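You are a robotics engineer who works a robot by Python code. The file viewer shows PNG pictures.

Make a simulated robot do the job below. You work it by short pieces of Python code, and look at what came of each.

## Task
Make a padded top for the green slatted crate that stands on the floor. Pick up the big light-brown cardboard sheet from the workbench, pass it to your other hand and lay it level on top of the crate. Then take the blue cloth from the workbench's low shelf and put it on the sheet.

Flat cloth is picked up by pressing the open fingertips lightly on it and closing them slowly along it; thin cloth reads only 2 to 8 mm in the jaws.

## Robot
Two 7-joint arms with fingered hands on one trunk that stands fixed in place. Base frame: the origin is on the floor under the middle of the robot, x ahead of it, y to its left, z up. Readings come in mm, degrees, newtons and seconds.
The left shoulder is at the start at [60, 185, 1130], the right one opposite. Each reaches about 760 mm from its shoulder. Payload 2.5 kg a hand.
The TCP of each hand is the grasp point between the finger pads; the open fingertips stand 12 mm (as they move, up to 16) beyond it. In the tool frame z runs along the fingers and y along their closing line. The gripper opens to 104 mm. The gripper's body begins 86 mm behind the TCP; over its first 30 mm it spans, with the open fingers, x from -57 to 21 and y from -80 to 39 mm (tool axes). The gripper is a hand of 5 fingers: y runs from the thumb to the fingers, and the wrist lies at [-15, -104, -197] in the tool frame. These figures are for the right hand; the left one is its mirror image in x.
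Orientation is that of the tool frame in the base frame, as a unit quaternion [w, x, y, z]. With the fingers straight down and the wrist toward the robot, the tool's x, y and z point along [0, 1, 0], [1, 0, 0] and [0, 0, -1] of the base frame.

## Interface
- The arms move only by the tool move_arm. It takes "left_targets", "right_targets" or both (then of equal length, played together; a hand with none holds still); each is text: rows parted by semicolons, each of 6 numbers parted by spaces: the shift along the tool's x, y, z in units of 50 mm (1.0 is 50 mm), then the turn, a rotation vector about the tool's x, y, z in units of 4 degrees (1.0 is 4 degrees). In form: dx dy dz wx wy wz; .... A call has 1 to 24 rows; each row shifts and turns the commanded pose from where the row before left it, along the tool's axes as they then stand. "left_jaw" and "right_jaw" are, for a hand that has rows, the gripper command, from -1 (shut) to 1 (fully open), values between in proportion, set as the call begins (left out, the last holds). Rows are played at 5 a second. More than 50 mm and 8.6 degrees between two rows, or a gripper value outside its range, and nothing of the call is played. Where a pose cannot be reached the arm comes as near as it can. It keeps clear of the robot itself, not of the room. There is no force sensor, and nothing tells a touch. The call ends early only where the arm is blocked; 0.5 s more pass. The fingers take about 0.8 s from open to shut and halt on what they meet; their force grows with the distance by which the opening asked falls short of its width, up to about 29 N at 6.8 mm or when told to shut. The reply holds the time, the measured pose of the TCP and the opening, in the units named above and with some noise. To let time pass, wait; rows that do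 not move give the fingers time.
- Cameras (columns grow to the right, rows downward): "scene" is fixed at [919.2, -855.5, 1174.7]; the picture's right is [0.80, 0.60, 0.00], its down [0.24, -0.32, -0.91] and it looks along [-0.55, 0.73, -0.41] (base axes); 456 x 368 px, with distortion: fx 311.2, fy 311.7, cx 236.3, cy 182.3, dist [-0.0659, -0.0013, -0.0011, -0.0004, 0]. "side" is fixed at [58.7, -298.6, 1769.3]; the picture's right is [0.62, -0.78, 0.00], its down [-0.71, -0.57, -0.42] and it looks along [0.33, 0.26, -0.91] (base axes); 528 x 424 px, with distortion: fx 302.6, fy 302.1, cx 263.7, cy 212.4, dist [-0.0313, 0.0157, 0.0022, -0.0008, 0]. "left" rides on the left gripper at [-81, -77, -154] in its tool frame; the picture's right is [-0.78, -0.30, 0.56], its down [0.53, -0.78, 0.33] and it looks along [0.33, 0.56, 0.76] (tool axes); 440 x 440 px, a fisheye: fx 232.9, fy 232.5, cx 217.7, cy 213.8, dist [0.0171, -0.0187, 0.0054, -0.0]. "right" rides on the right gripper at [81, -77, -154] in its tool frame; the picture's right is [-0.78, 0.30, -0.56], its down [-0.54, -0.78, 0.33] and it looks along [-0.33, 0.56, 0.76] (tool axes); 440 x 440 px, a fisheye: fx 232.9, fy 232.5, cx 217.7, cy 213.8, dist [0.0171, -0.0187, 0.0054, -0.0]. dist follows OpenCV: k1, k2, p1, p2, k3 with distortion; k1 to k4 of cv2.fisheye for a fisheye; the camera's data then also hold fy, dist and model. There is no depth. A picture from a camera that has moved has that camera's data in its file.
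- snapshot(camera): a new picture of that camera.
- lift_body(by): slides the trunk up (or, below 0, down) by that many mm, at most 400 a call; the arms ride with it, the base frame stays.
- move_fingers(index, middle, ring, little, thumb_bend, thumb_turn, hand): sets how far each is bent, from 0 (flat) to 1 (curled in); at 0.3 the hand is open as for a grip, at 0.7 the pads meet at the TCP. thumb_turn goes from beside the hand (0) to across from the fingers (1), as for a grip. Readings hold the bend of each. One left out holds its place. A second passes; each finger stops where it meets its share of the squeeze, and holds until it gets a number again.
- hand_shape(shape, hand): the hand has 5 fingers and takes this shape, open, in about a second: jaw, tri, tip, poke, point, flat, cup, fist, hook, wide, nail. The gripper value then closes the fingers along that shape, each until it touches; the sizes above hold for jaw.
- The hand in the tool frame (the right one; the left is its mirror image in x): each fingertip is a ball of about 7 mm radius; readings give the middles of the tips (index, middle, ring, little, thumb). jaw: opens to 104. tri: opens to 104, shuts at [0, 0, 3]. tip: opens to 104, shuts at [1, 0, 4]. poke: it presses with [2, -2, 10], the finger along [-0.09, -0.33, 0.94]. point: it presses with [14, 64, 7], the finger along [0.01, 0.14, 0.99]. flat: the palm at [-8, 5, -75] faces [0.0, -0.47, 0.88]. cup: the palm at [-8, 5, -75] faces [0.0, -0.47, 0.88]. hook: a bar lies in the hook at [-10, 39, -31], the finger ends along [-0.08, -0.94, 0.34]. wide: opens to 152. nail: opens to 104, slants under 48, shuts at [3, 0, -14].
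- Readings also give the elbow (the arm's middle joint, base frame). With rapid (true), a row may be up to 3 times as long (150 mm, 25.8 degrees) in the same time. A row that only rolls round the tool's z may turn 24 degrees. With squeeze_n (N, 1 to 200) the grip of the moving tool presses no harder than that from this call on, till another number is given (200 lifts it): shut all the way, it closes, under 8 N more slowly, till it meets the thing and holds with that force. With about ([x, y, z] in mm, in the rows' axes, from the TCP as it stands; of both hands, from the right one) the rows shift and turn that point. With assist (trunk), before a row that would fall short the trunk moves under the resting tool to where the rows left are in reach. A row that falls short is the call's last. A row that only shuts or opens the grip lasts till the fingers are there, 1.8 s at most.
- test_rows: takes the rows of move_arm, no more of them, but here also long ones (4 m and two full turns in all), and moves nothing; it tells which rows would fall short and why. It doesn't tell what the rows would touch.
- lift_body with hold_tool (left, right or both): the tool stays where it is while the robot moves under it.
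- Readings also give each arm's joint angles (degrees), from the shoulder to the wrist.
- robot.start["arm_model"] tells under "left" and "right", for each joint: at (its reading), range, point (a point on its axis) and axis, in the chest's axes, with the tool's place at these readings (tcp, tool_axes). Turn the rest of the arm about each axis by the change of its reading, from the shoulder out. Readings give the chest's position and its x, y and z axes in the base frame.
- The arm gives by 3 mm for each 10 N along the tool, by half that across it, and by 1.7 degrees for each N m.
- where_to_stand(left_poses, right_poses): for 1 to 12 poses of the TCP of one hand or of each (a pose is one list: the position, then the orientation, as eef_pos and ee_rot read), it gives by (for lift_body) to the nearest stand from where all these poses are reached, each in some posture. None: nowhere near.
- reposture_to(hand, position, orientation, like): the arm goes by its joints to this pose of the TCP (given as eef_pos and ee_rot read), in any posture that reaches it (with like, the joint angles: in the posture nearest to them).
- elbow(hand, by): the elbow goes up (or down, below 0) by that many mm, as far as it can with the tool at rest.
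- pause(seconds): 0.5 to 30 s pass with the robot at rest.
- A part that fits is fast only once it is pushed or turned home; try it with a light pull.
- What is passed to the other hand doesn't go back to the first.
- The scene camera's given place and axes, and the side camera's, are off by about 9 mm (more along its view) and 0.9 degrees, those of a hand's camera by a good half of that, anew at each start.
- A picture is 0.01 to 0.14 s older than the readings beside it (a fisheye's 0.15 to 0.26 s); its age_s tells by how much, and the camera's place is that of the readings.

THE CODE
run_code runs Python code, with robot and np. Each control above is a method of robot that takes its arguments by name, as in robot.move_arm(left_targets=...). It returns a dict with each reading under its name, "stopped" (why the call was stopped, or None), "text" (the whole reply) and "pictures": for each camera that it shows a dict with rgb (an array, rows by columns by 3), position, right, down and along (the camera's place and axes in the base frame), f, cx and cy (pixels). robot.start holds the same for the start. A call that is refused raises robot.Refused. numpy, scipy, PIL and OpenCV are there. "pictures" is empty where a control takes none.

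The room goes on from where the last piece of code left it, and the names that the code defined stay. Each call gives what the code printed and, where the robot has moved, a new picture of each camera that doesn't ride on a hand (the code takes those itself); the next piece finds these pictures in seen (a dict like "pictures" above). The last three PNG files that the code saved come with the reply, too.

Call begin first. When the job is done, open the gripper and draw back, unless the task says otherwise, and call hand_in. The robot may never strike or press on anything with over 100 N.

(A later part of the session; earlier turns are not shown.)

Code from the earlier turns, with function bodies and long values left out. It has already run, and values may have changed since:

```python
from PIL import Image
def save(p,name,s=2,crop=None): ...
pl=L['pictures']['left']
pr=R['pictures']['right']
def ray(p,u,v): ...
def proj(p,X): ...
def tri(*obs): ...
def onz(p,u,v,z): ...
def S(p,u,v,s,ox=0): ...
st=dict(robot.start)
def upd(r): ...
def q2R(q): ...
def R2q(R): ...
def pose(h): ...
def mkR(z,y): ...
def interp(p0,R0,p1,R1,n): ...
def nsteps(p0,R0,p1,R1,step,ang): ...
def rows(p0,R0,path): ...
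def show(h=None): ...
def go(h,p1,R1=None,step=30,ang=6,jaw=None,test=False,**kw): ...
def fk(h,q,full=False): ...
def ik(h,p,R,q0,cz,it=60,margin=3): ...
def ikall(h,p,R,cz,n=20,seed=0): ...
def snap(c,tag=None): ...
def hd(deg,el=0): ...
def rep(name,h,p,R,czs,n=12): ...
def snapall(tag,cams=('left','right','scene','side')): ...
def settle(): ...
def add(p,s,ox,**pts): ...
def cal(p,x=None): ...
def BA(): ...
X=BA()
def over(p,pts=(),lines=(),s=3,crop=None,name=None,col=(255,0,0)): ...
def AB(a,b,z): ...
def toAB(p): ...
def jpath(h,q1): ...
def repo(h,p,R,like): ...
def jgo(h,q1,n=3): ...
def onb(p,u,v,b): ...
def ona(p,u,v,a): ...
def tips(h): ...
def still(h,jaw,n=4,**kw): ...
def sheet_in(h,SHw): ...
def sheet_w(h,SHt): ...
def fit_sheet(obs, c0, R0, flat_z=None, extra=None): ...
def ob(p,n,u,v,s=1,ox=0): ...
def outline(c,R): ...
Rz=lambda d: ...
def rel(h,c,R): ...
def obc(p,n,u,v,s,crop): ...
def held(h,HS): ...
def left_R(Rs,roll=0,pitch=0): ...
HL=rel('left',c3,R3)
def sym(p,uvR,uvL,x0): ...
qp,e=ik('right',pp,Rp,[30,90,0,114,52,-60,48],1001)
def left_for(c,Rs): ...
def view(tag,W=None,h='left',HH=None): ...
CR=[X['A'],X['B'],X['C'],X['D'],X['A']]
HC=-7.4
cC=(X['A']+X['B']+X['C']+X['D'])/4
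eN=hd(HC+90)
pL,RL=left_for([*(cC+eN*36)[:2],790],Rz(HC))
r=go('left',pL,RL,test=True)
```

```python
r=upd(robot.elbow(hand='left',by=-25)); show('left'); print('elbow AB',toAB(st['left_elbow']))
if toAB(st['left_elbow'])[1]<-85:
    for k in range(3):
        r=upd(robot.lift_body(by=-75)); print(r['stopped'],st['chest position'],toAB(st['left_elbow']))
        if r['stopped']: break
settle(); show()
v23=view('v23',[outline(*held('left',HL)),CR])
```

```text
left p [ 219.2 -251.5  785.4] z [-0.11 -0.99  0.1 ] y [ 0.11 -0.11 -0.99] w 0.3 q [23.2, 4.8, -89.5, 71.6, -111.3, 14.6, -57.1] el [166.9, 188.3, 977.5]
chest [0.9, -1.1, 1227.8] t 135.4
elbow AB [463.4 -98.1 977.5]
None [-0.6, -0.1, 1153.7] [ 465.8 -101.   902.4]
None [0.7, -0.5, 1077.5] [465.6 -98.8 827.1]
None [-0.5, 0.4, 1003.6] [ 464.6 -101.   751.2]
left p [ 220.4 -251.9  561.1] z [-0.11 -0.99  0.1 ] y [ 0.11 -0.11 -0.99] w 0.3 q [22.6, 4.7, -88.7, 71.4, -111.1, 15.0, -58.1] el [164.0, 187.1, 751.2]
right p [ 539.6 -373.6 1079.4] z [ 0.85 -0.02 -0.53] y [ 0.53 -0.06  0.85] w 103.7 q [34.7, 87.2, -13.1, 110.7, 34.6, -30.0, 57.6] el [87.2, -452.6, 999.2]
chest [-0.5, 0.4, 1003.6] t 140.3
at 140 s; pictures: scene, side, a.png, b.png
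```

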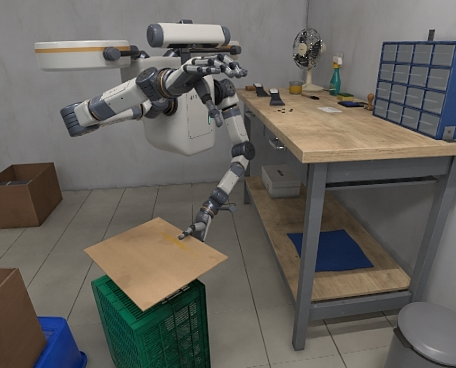

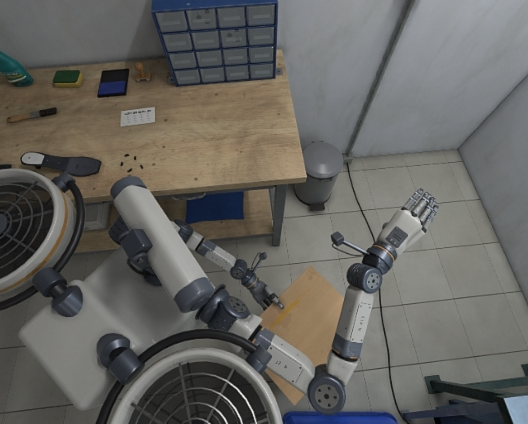

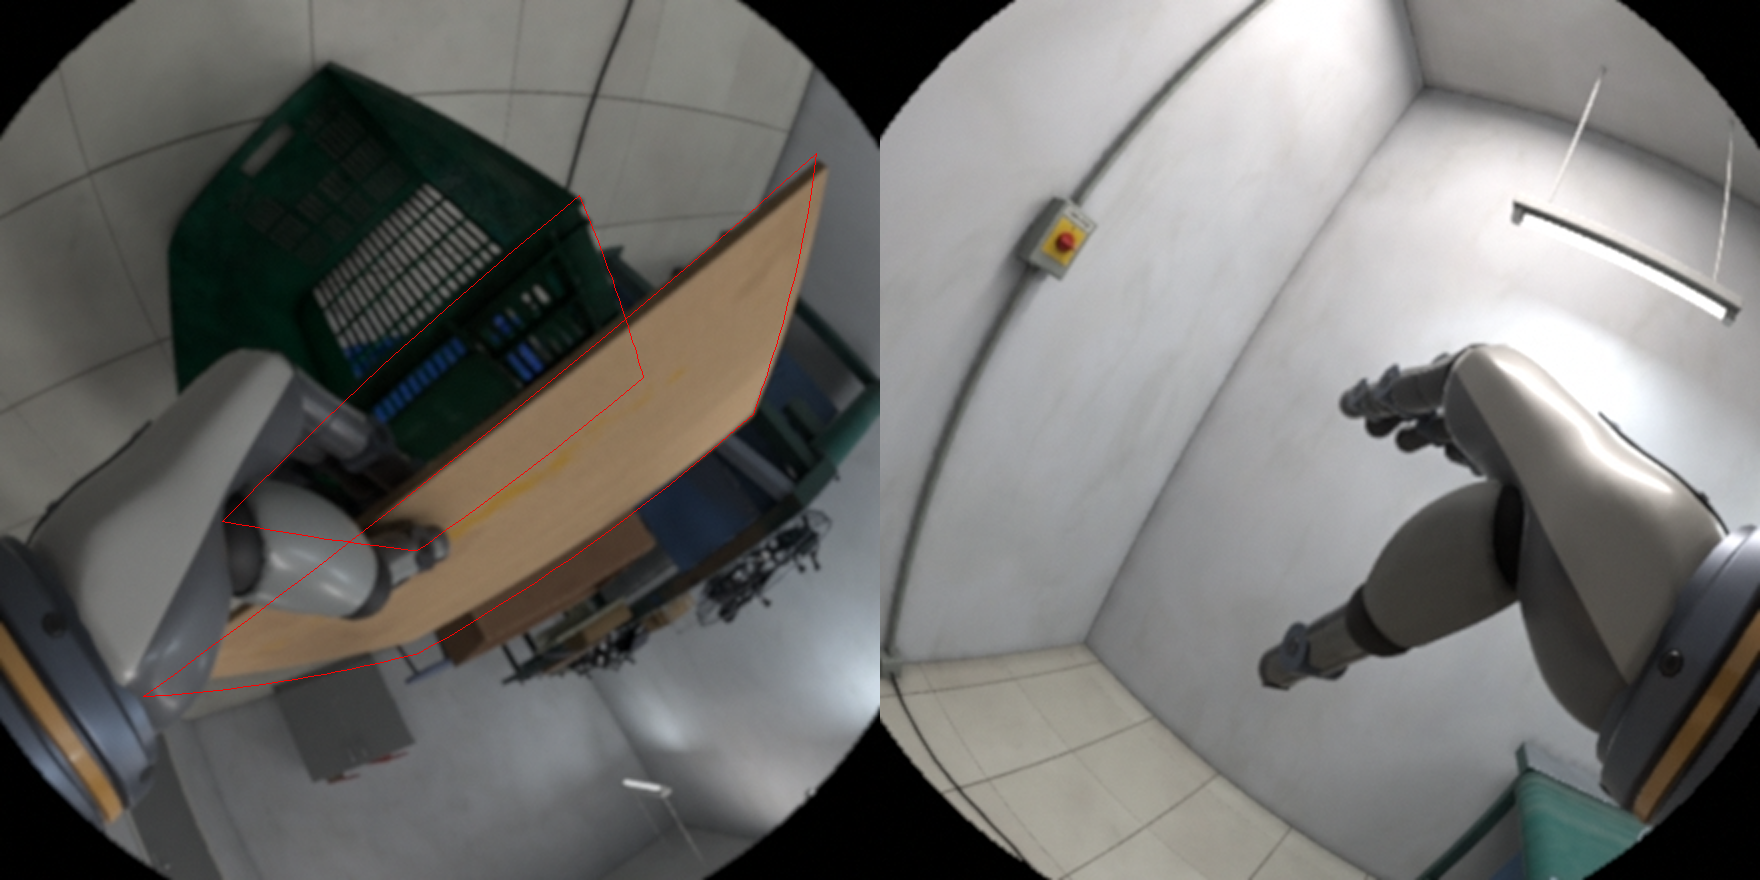

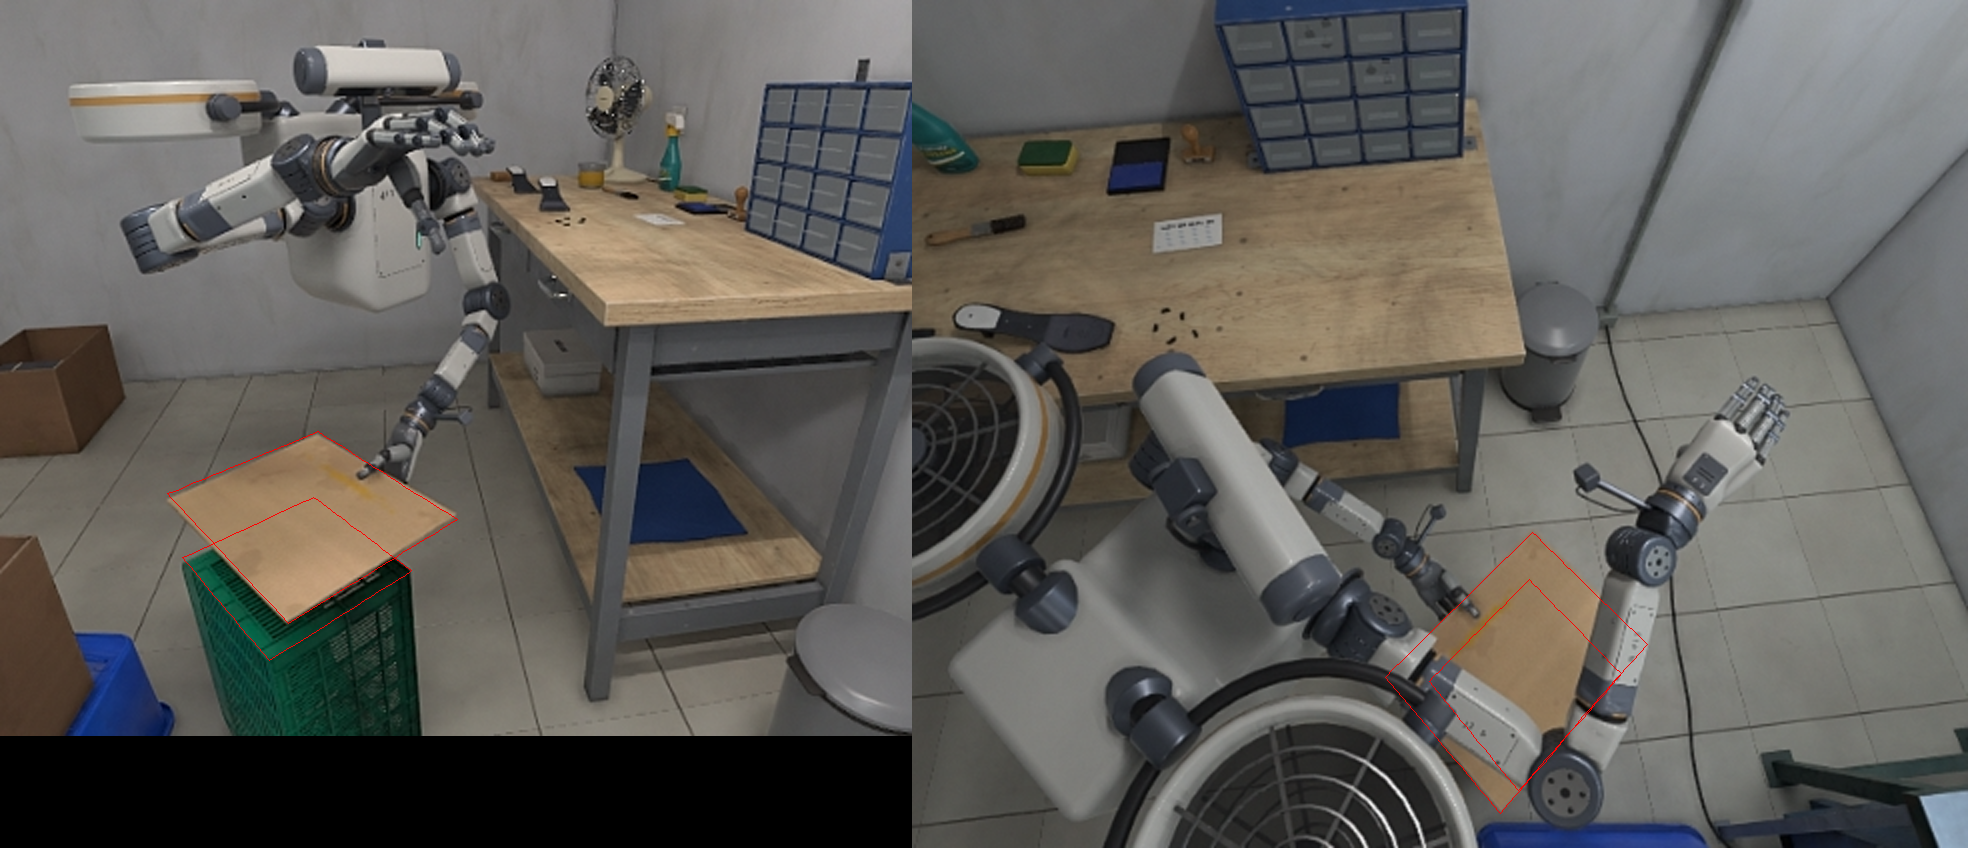

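```python
def bright(p,g=0.5):
    q=dict(p); q['rgb']=(255*(p['rgb']/255.)**g).astype(np.uint8); return q
over(bright(v23['left']),lines=[CR],s=4,crop=(80,20,400,280),name='a.png')
over(v23['scene'],lines=[outline(*held('left',HL))],s=8,crop=(75,205,240,325),name='b.png');
def vcam(h,p,R):
    s=1 if h=='right' else -1; c=dict(pr if h=='right' else pl)
    c['position']=np.array(p)+R@np.array([81*s,-77,-154]); c['right']=R@np.array([-.78,.30*s,-.56*s]); c['down']=R@np.array([-.54*s,-.78,.33]); c['along']=R@np.array([-.33*s,.56,.76]); return c
Wf=outline(cC,Rz(HC))[:4]
for p_,z_,y_ in (([420,-420,900],[0,0,-1],hd(-80)),([420,-480,900],hd(-130,-75),hd(-90)),([380,-500,900],hd(-150,-70),hd(-100)),([330,-560,900],hd(-130,-70),hd(-100))):
    R_=mkR(z_,y_); print(p_,proj(vcam('right',p_,R_),Wf).round().tolist()); r=go('right',p_,R_,test=True)
```

```text
[420, -420, 900] [[203.0, 416.0], [252.0, 337.0], [164.0, 251.0], [86.0, 334.0]]
every row is in reach
right fingertips at the last pose, as now bent (base frame): [[437.0, -478.0, 897.0], [420.0, -481.0, 896.0], [403.0, -484.0, 899.0], [388.0, -484.0, 918.0], [410.0, -362.0, 897.0]]
[420, -480, 900] [[182.0, 438.0], [211.0, 352.0], [107.0, 279.0], [44.0, 382.0]]
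every row is in reach
right fingertips at the last pose, as now bent (base frame): [[429.0, -539.0, 907.0], [412.0, -540.0, 909.0], [395.0, -539.0, 915.0], [384.0, -532.0, 935.0], [419.0, -423.0, 886.0]]
[380, -500, 900] [[164.0, 423.0], [184.0, 332.0], [69.0, 267.0], [21.0, 385.0]]
every row is in reach
right fingertips at the last pose, as now bent (base frame): [[379.0, -560.0, 908.0], [363.0, -558.0, 912.0], [348.0, -554.0, 919.0], [339.0, -546.0, 940.0], [387.0, -444.0, 885.0]]
[330, -560, 900] [[169.0, 461.0], [184.0, 365.0], [49.0, 304.0], [8.0, 427.0]]
every row is in reach
right fingertips at the last pose, as now bent (base frame): [[330.0, -619.0, 913.0], [313.0, -617.0, 915.0], [297.0, -613.0, 921.0], [287.0, -603.0, 941.0], [337.0, -505.0, 880.0]]
at 140 s; pictures: scene, side, a.png, b.png
```

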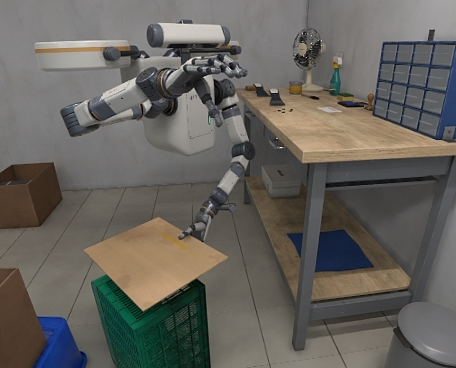

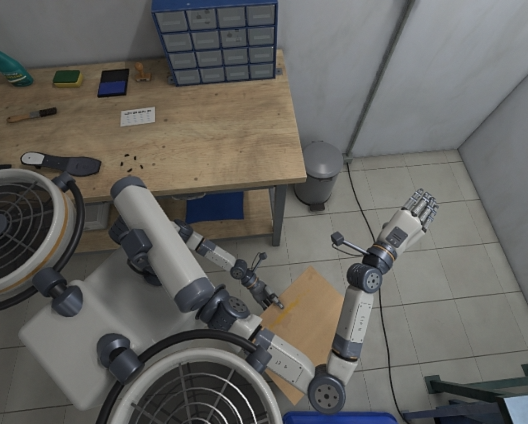

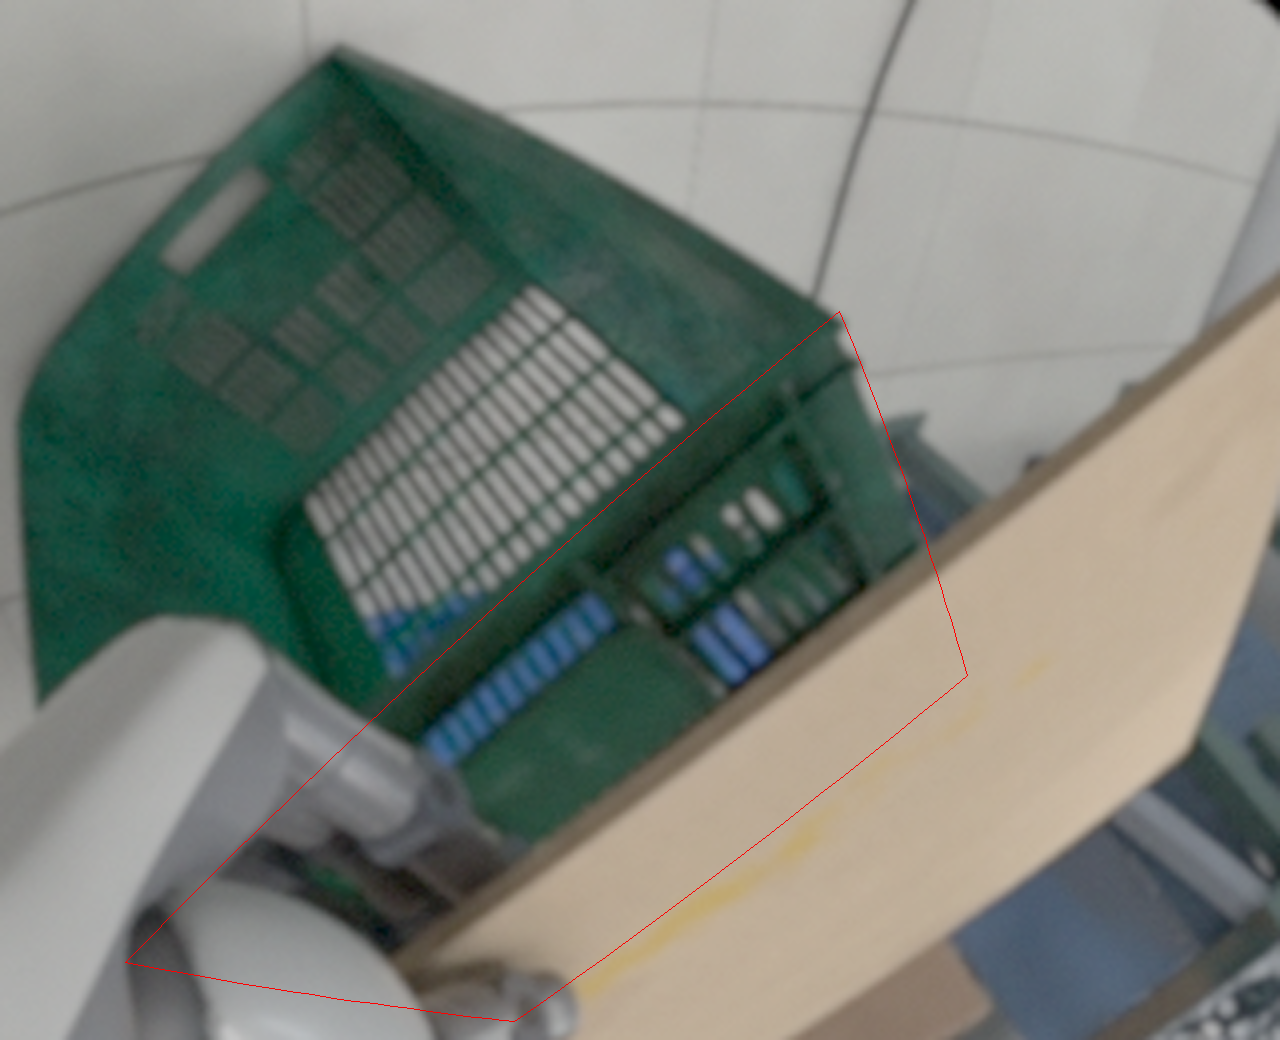

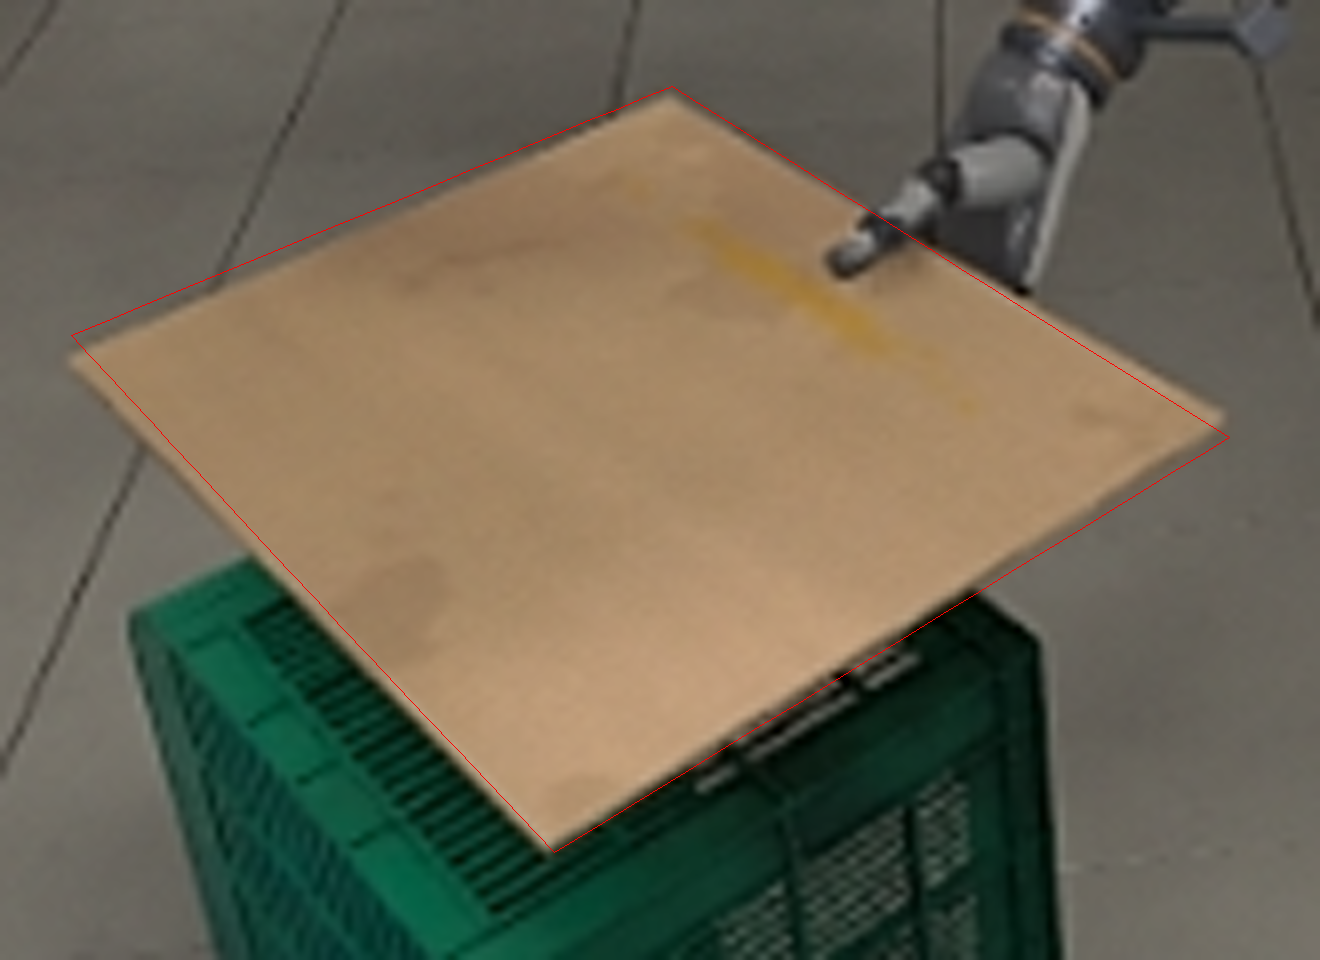

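```python
cr=(75,205); c4,R4=held('left',HL)
c4,R4=fit_sheet([obc(v23['scene'],'NL',672,96,8,cr),obc(v23['scene'],'NR',68,358,8,cr),obc(v23['scene'],'FR',553,848,8,cr),obc(v23['scene'],'FL',1226,413,8,cr),ob(v23['left'],'FL',826,169,2),ob(v23['left'],'FR',755,413,2),ob(v23['side'],'FL',311,264.5)],c4,R4,extra=lambda c,R:(R.T@(pose('left')[0]-c)-[0,112.7,-3.5])/[3,3,1.5])
HL=rel('left',c4,R4)
go('right',[440,-400,920],mkR([0,0,-1],hd(-70)),step=20,ang=5); show('right')
r=upd(robot.lift_body(by=-55))
pL,RL=left_for([*(cC+eN*36)[:2],497],Rz(HC)); print(pL)
go('left',pL,RL,step=4,ang=1); settle(); show(); print(toAB(st['left_elbow']))
v24=view('v24',[outline(*held('left',HL)),CR])
```

```text
centre [ 204.6 -365.6  563.1] AB [  45.1 -463.2  563.1] heading -7.1 normal [-0.035 -0.013  0.999] tilt 2.2 res [-0.9  0.2  0.1  0.3 -0.1  0.2 -0.3  1.1  0.7 -0.8 -0.5  0.8 -1.3  1.3  0.6  0.7 -0.3]
left TCP in sheet frame [  1.7 114.8  -4. ] normal in tool [-0.087 -0.99   0.112] sheet x in tool [-0.996  0.089  0.013]
right p [ 440.6 -401.3  918.3] z [ 0.   -0.01 -1.  ] y [ 0.34 -0.94  0.01] w 103.7 q [94.8, 67.4, -72.3, 100.4, 55.5, -115.5, 87.7] el [180.5, -428.7, 1017.8]
chest [-0.4, 0.4, 1003.1] t 144.3
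[ 221.449 -249.955  492.979]
left p [ 222.1 -249.6  494.2] z [-0.11 -0.99  0.11] y [ 0.07 -0.12 -0.99] w 0.3 q [23.1, 3.5, -89.8, 66.3, -90.6, 14.0, -76.1] el [168.5, 180.1, 699.6]
right p [ 441.3 -401.6  864.2] z [ 0. -0. -1.] y [ 0.34 -0.94  0.  ] w 103.7 q [95.4, 67.7, -73.1, 100.4, 55.9, -115.1, 87.8] el [177.7, -427.6, 964.1]
chest [0.7, -0.5, 948.1] t 147.3
[ 456.5 -102.8  699.6]
at 147 s; pictures: scene, side, a.png, b.png
```

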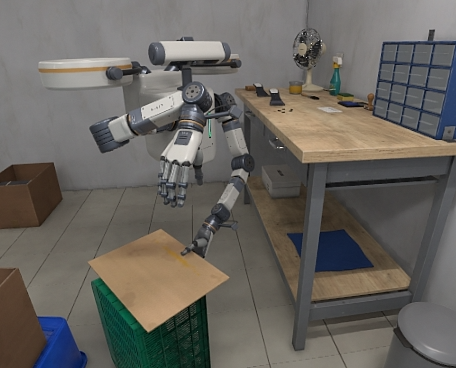

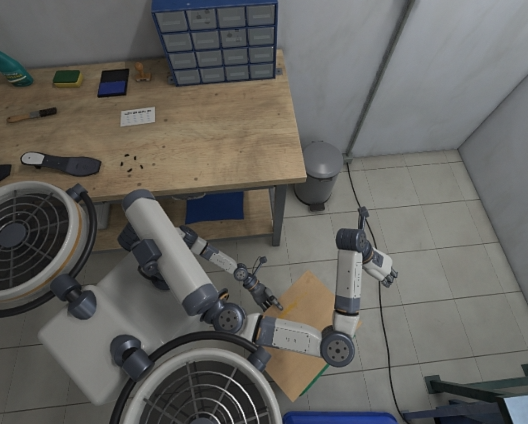

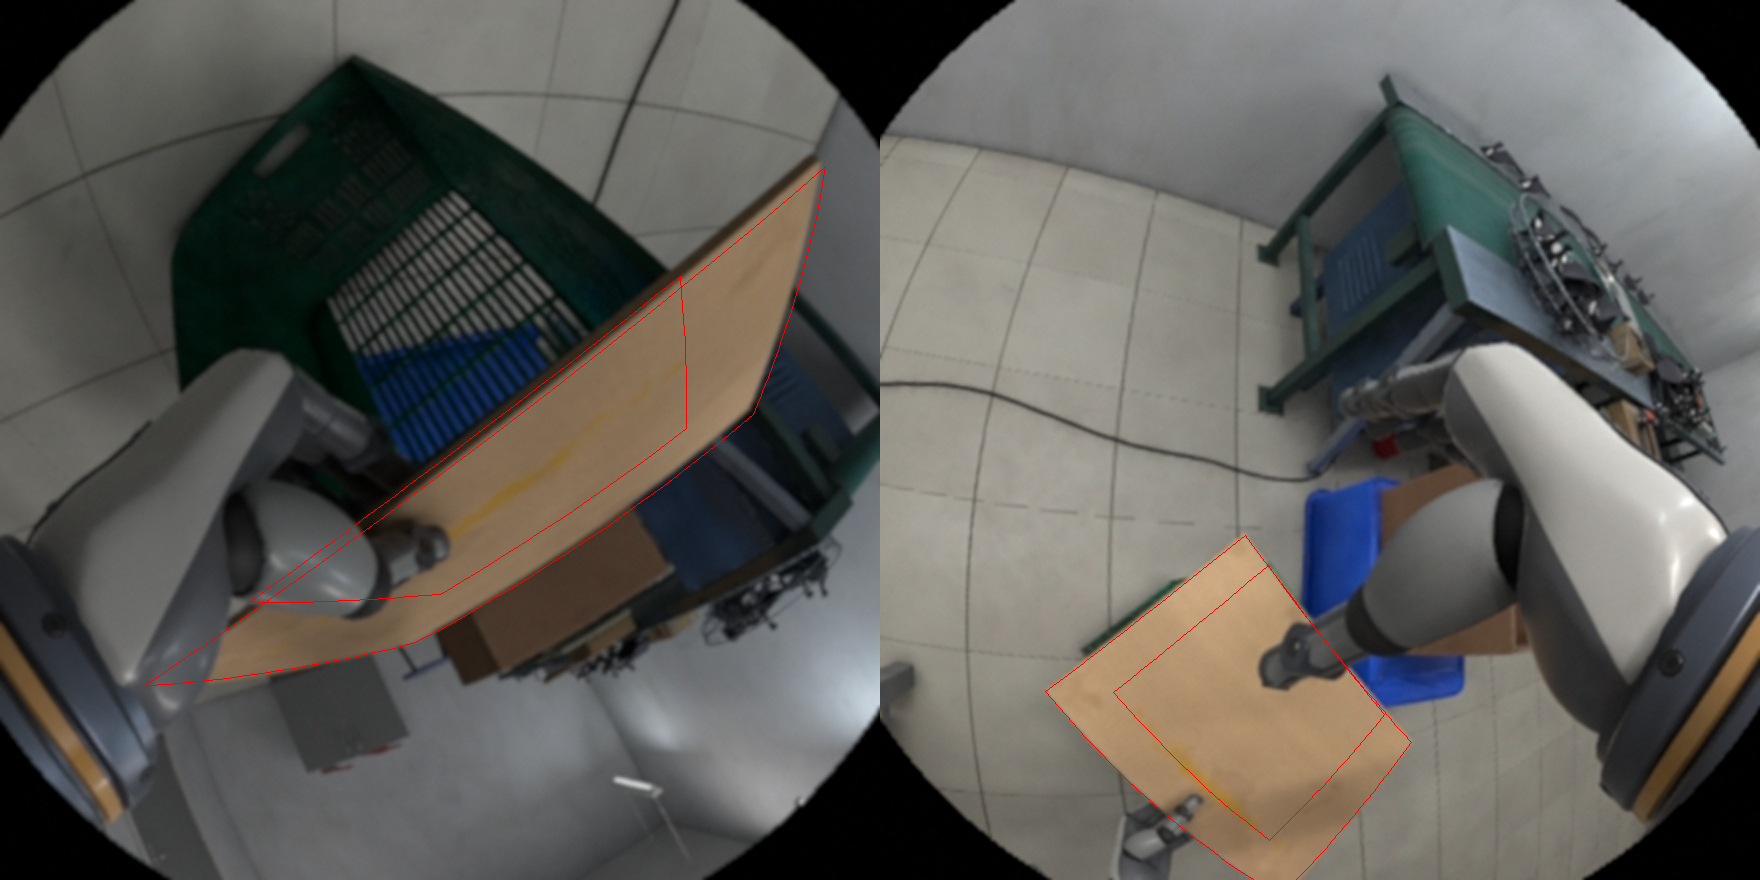

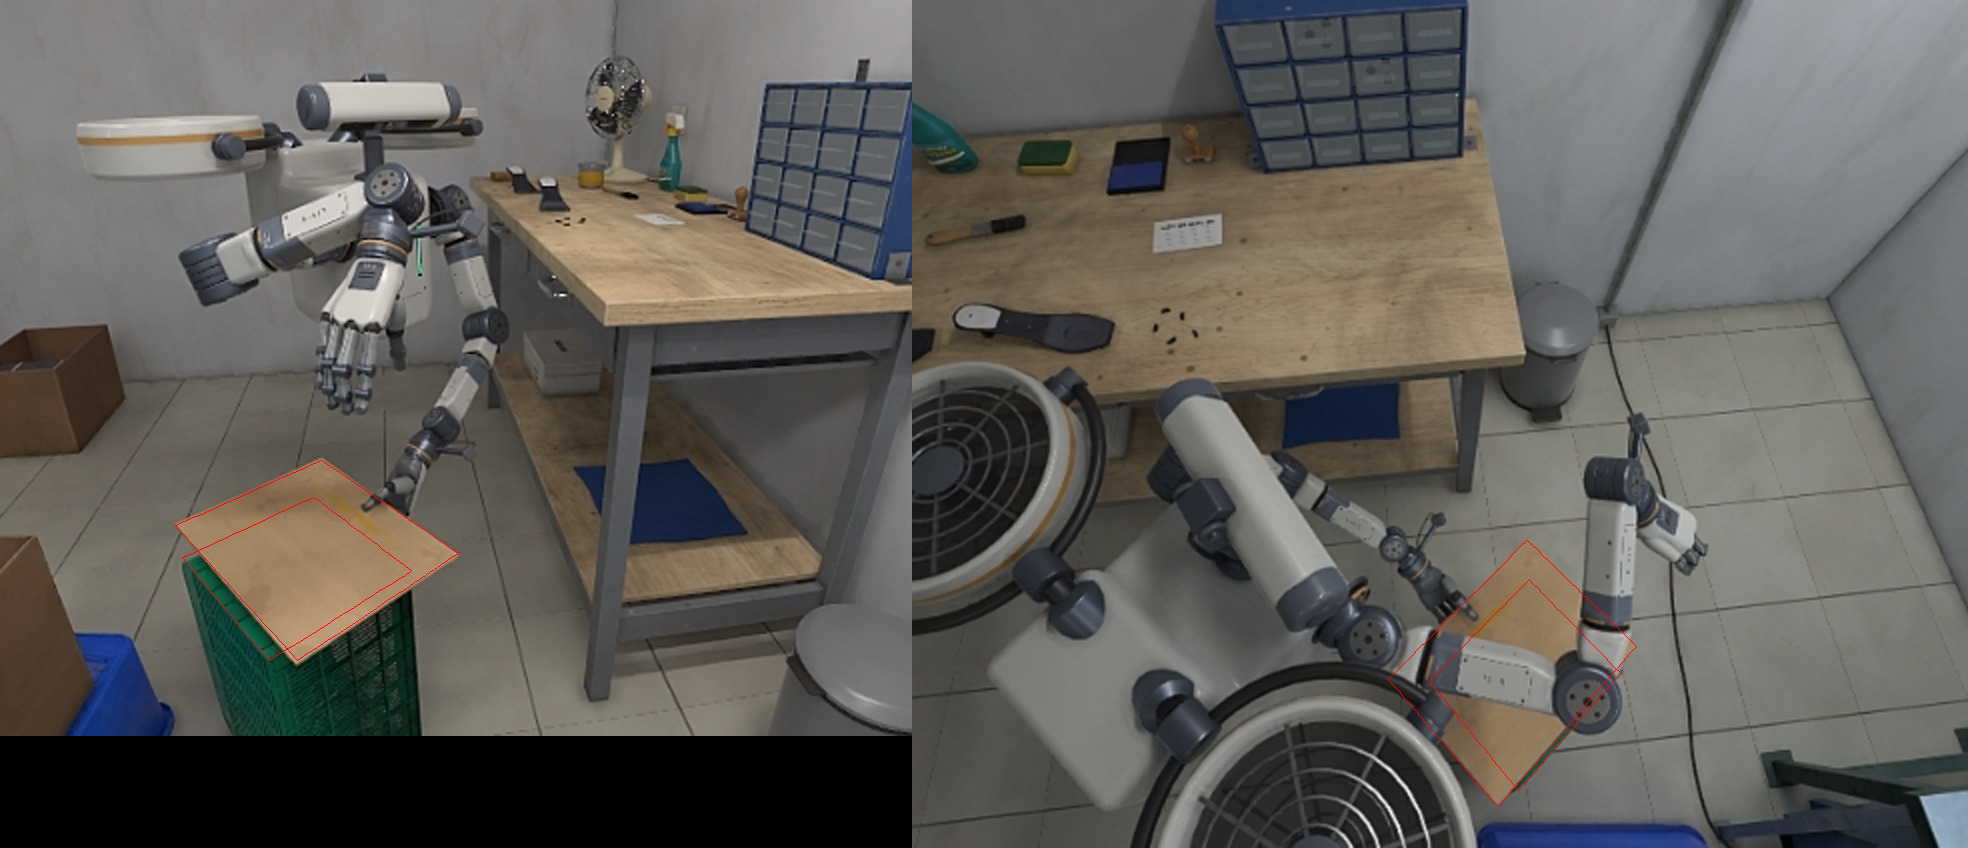

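```python
ims=[]
for z in (476,469,464):
    p=pL.copy(); p[2]=z
    go('left',p,RL,step=3); settle(); print(pose('left')[0],pose('left')[1][:,2],st['left_fingertips'][0],st['left_fingertips'][4])
    s=snap('left'); ims.append(over(s,lines=[outline(*held('left',HL))],s=3,crop=(200,60,440,340)))
Image.fromarray(np.hstack(ims)).save('c.png')
v25=view('v25',[outline(*held('left',HL))])
```

```text
[ 220.6 -251.2  474.7] [-0.118 -0.987  0.108] [-6.0, 6.1, 4.1] [0.5, -9.5, 2.3]
[ 221.4 -250.3  470.5] [-0.117 -0.987  0.112] [-6.1, 4.4, 3.2] [0.5, -9.5, 2.3]
[ 221.2 -251.3  466.1] [-0.111 -0.986  0.122] [-5.9, 4.4, 3.8] [-0.4, -9.4, 2.8]
at 152 s; pictures: scene, side, a.png, b.png
```

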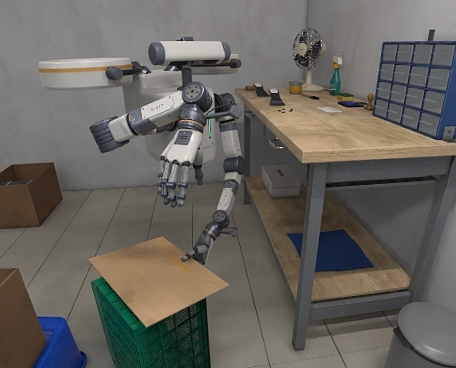

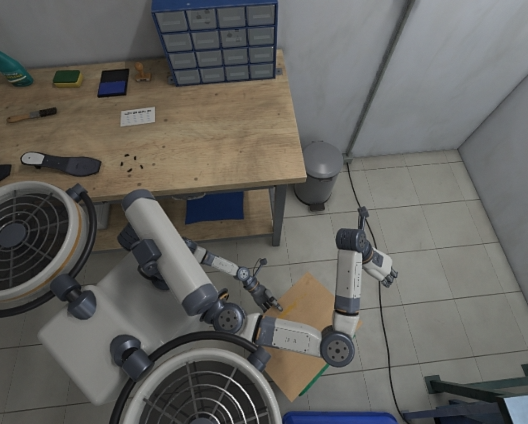

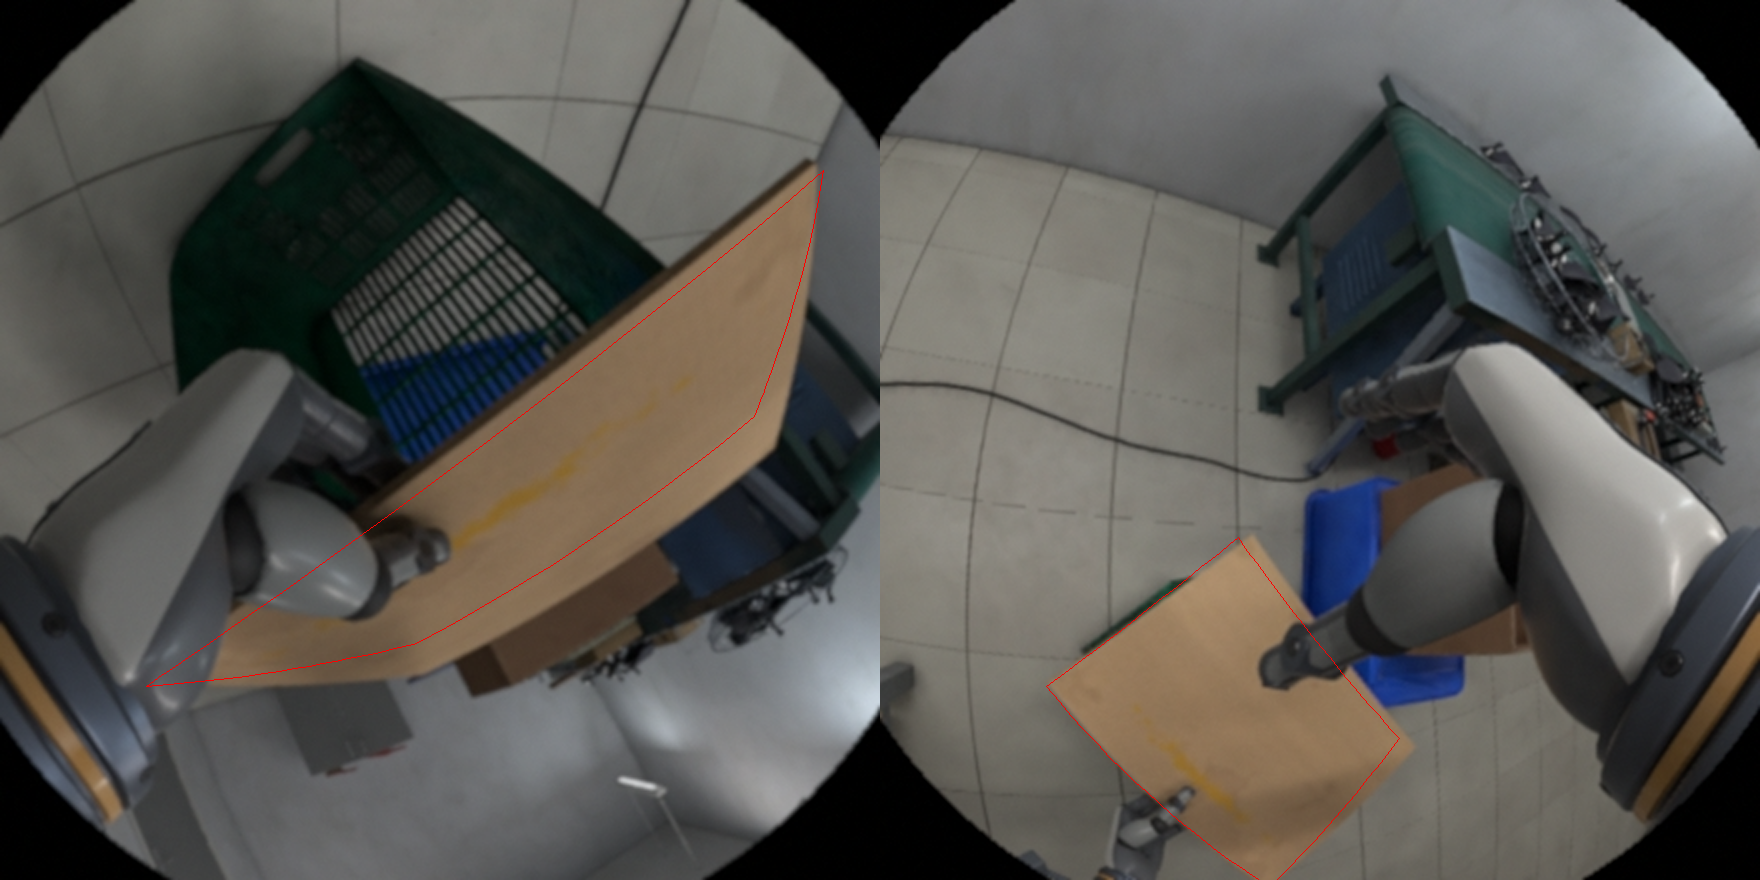

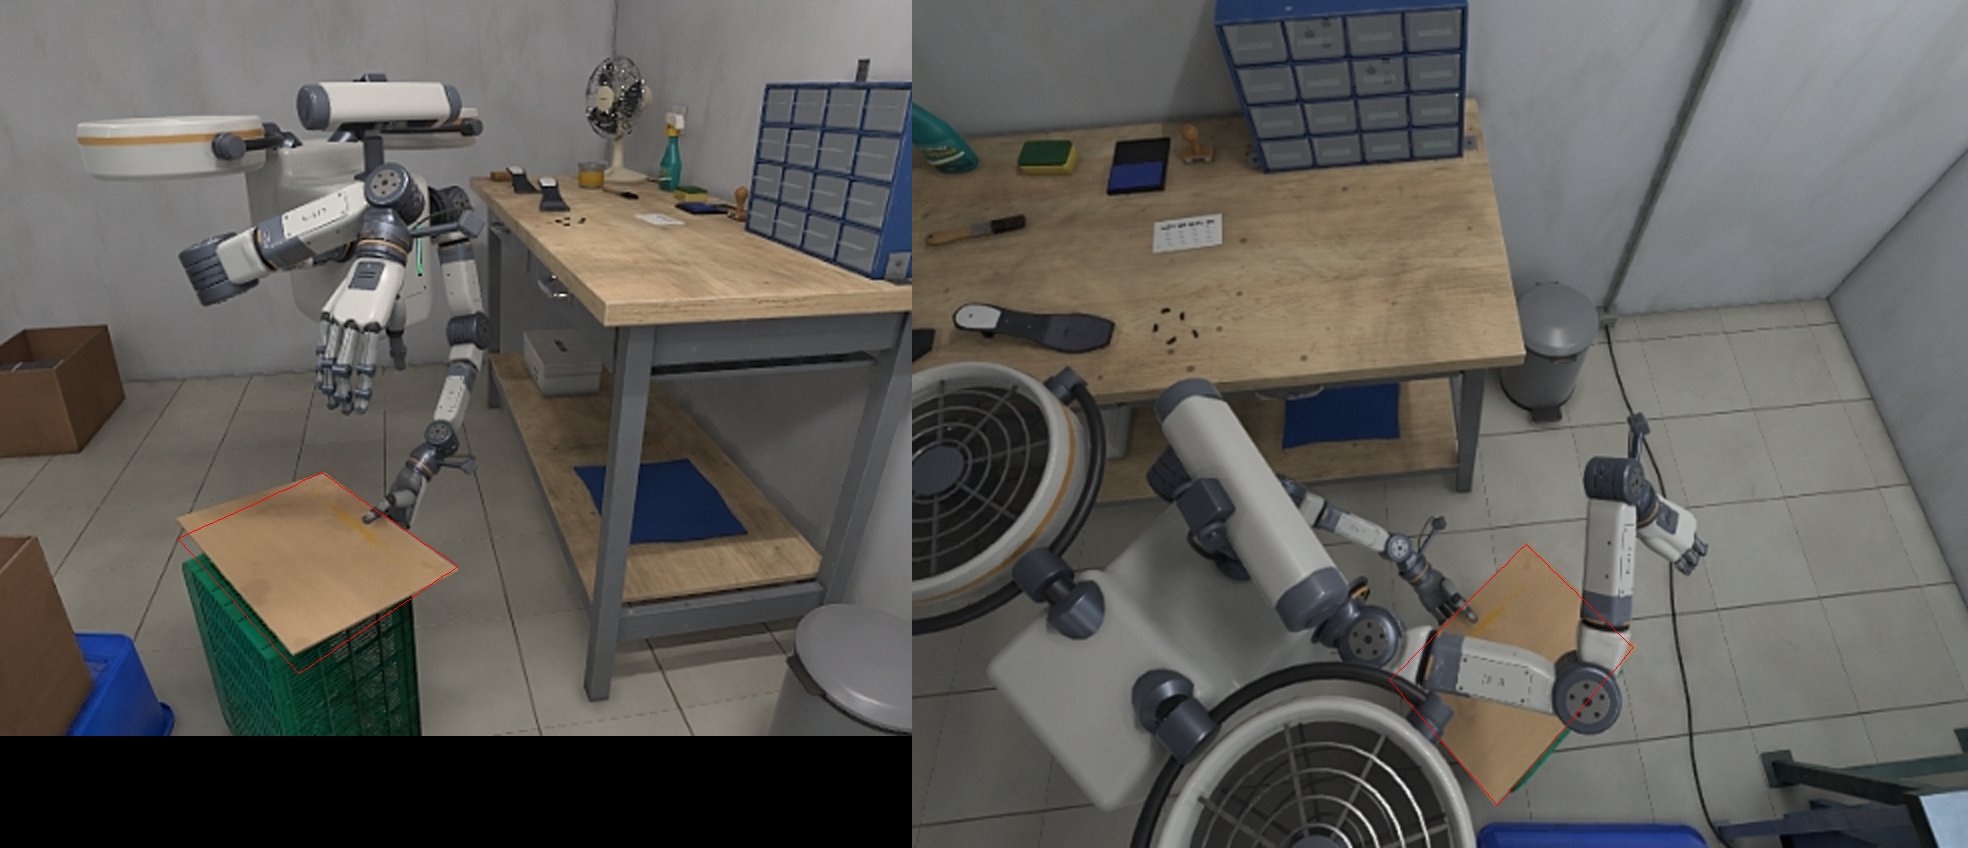

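```python
p,R=pose('left'); go('left',p+[0,0,3.5],R,step=1.5); settle(); print(pose('left')[0]); s1=snap('scene')
for j in (-0.85,-0.7,-0.45): still('left',j,4); print(st['left_width'])
settle(); s2=snap('scene')
p,R=pose('left'); go('left',p+eN*65,R,step=8); settle(); show('left'); print(toAB(st['left_elbow']))
v26=view('v26',[CR])
Image.fromarray(np.hstack([over(s,s=4,crop=(75,205,240,345)) for s in (s1,s2,v26['scene'])])).save('c.png')
```

```text
ERR 3.6069377593743033 0.42494062834388424 clock: 153.4
left_eef_pos: [223.2, -249.8, 467.0]
left_ee_rot: [0.009, -0.067, -0.662, 0.747]
left_width: 0.3
left_shape: jaw
left_bend: [0.7, 0.71, 0.71, 0.73, 0.68, 1.0]
left_fingertips: [[-5.9, 4.4, 3.8], [11.4, 3.2, 3.6], [27.7, 2.4, 0.8], [42.3, 0.6, -12.2], [-0.4, -9.4, 2.8]]
left_joint angles: [17.0, -0.6, -80.4, 55.8, -79.4, 19.6, -98.6]
left_elbow: [143.1, 161.5, 688.7]
right_eef_pos: [441.2, -401.5, 864.4]
right_ee_rot: [0.002, 0.985, 0.174, 0.001]
right_width: 103.7
right_shape: jaw
right_bend: [0.3, 0.3, 0.3, 0.32, 0.3, 0.97]
right_fingertips: [[5.8, 58.9, 3.4], [-11.0, 59.1, 3.7],
[ 223.2 -249.7  466.9]
9.1
15.4
28.2
left p [ 231.1 -184.5  467.6] z [-0.11 -0.99  0.11] y [ 0.07 -0.12 -0.99] w 28.2 q [16.1, 11.7, -78.0, 66.7, -77.3, 22.6, -100.5] el [138.8, 221.5, 692.2]
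chest [0.7, -0.5, 948.1] t 161.0
[506.8 -94.5 692.2]
at 161 s; pictures: scene, side, a.png, b.png, c.png
```

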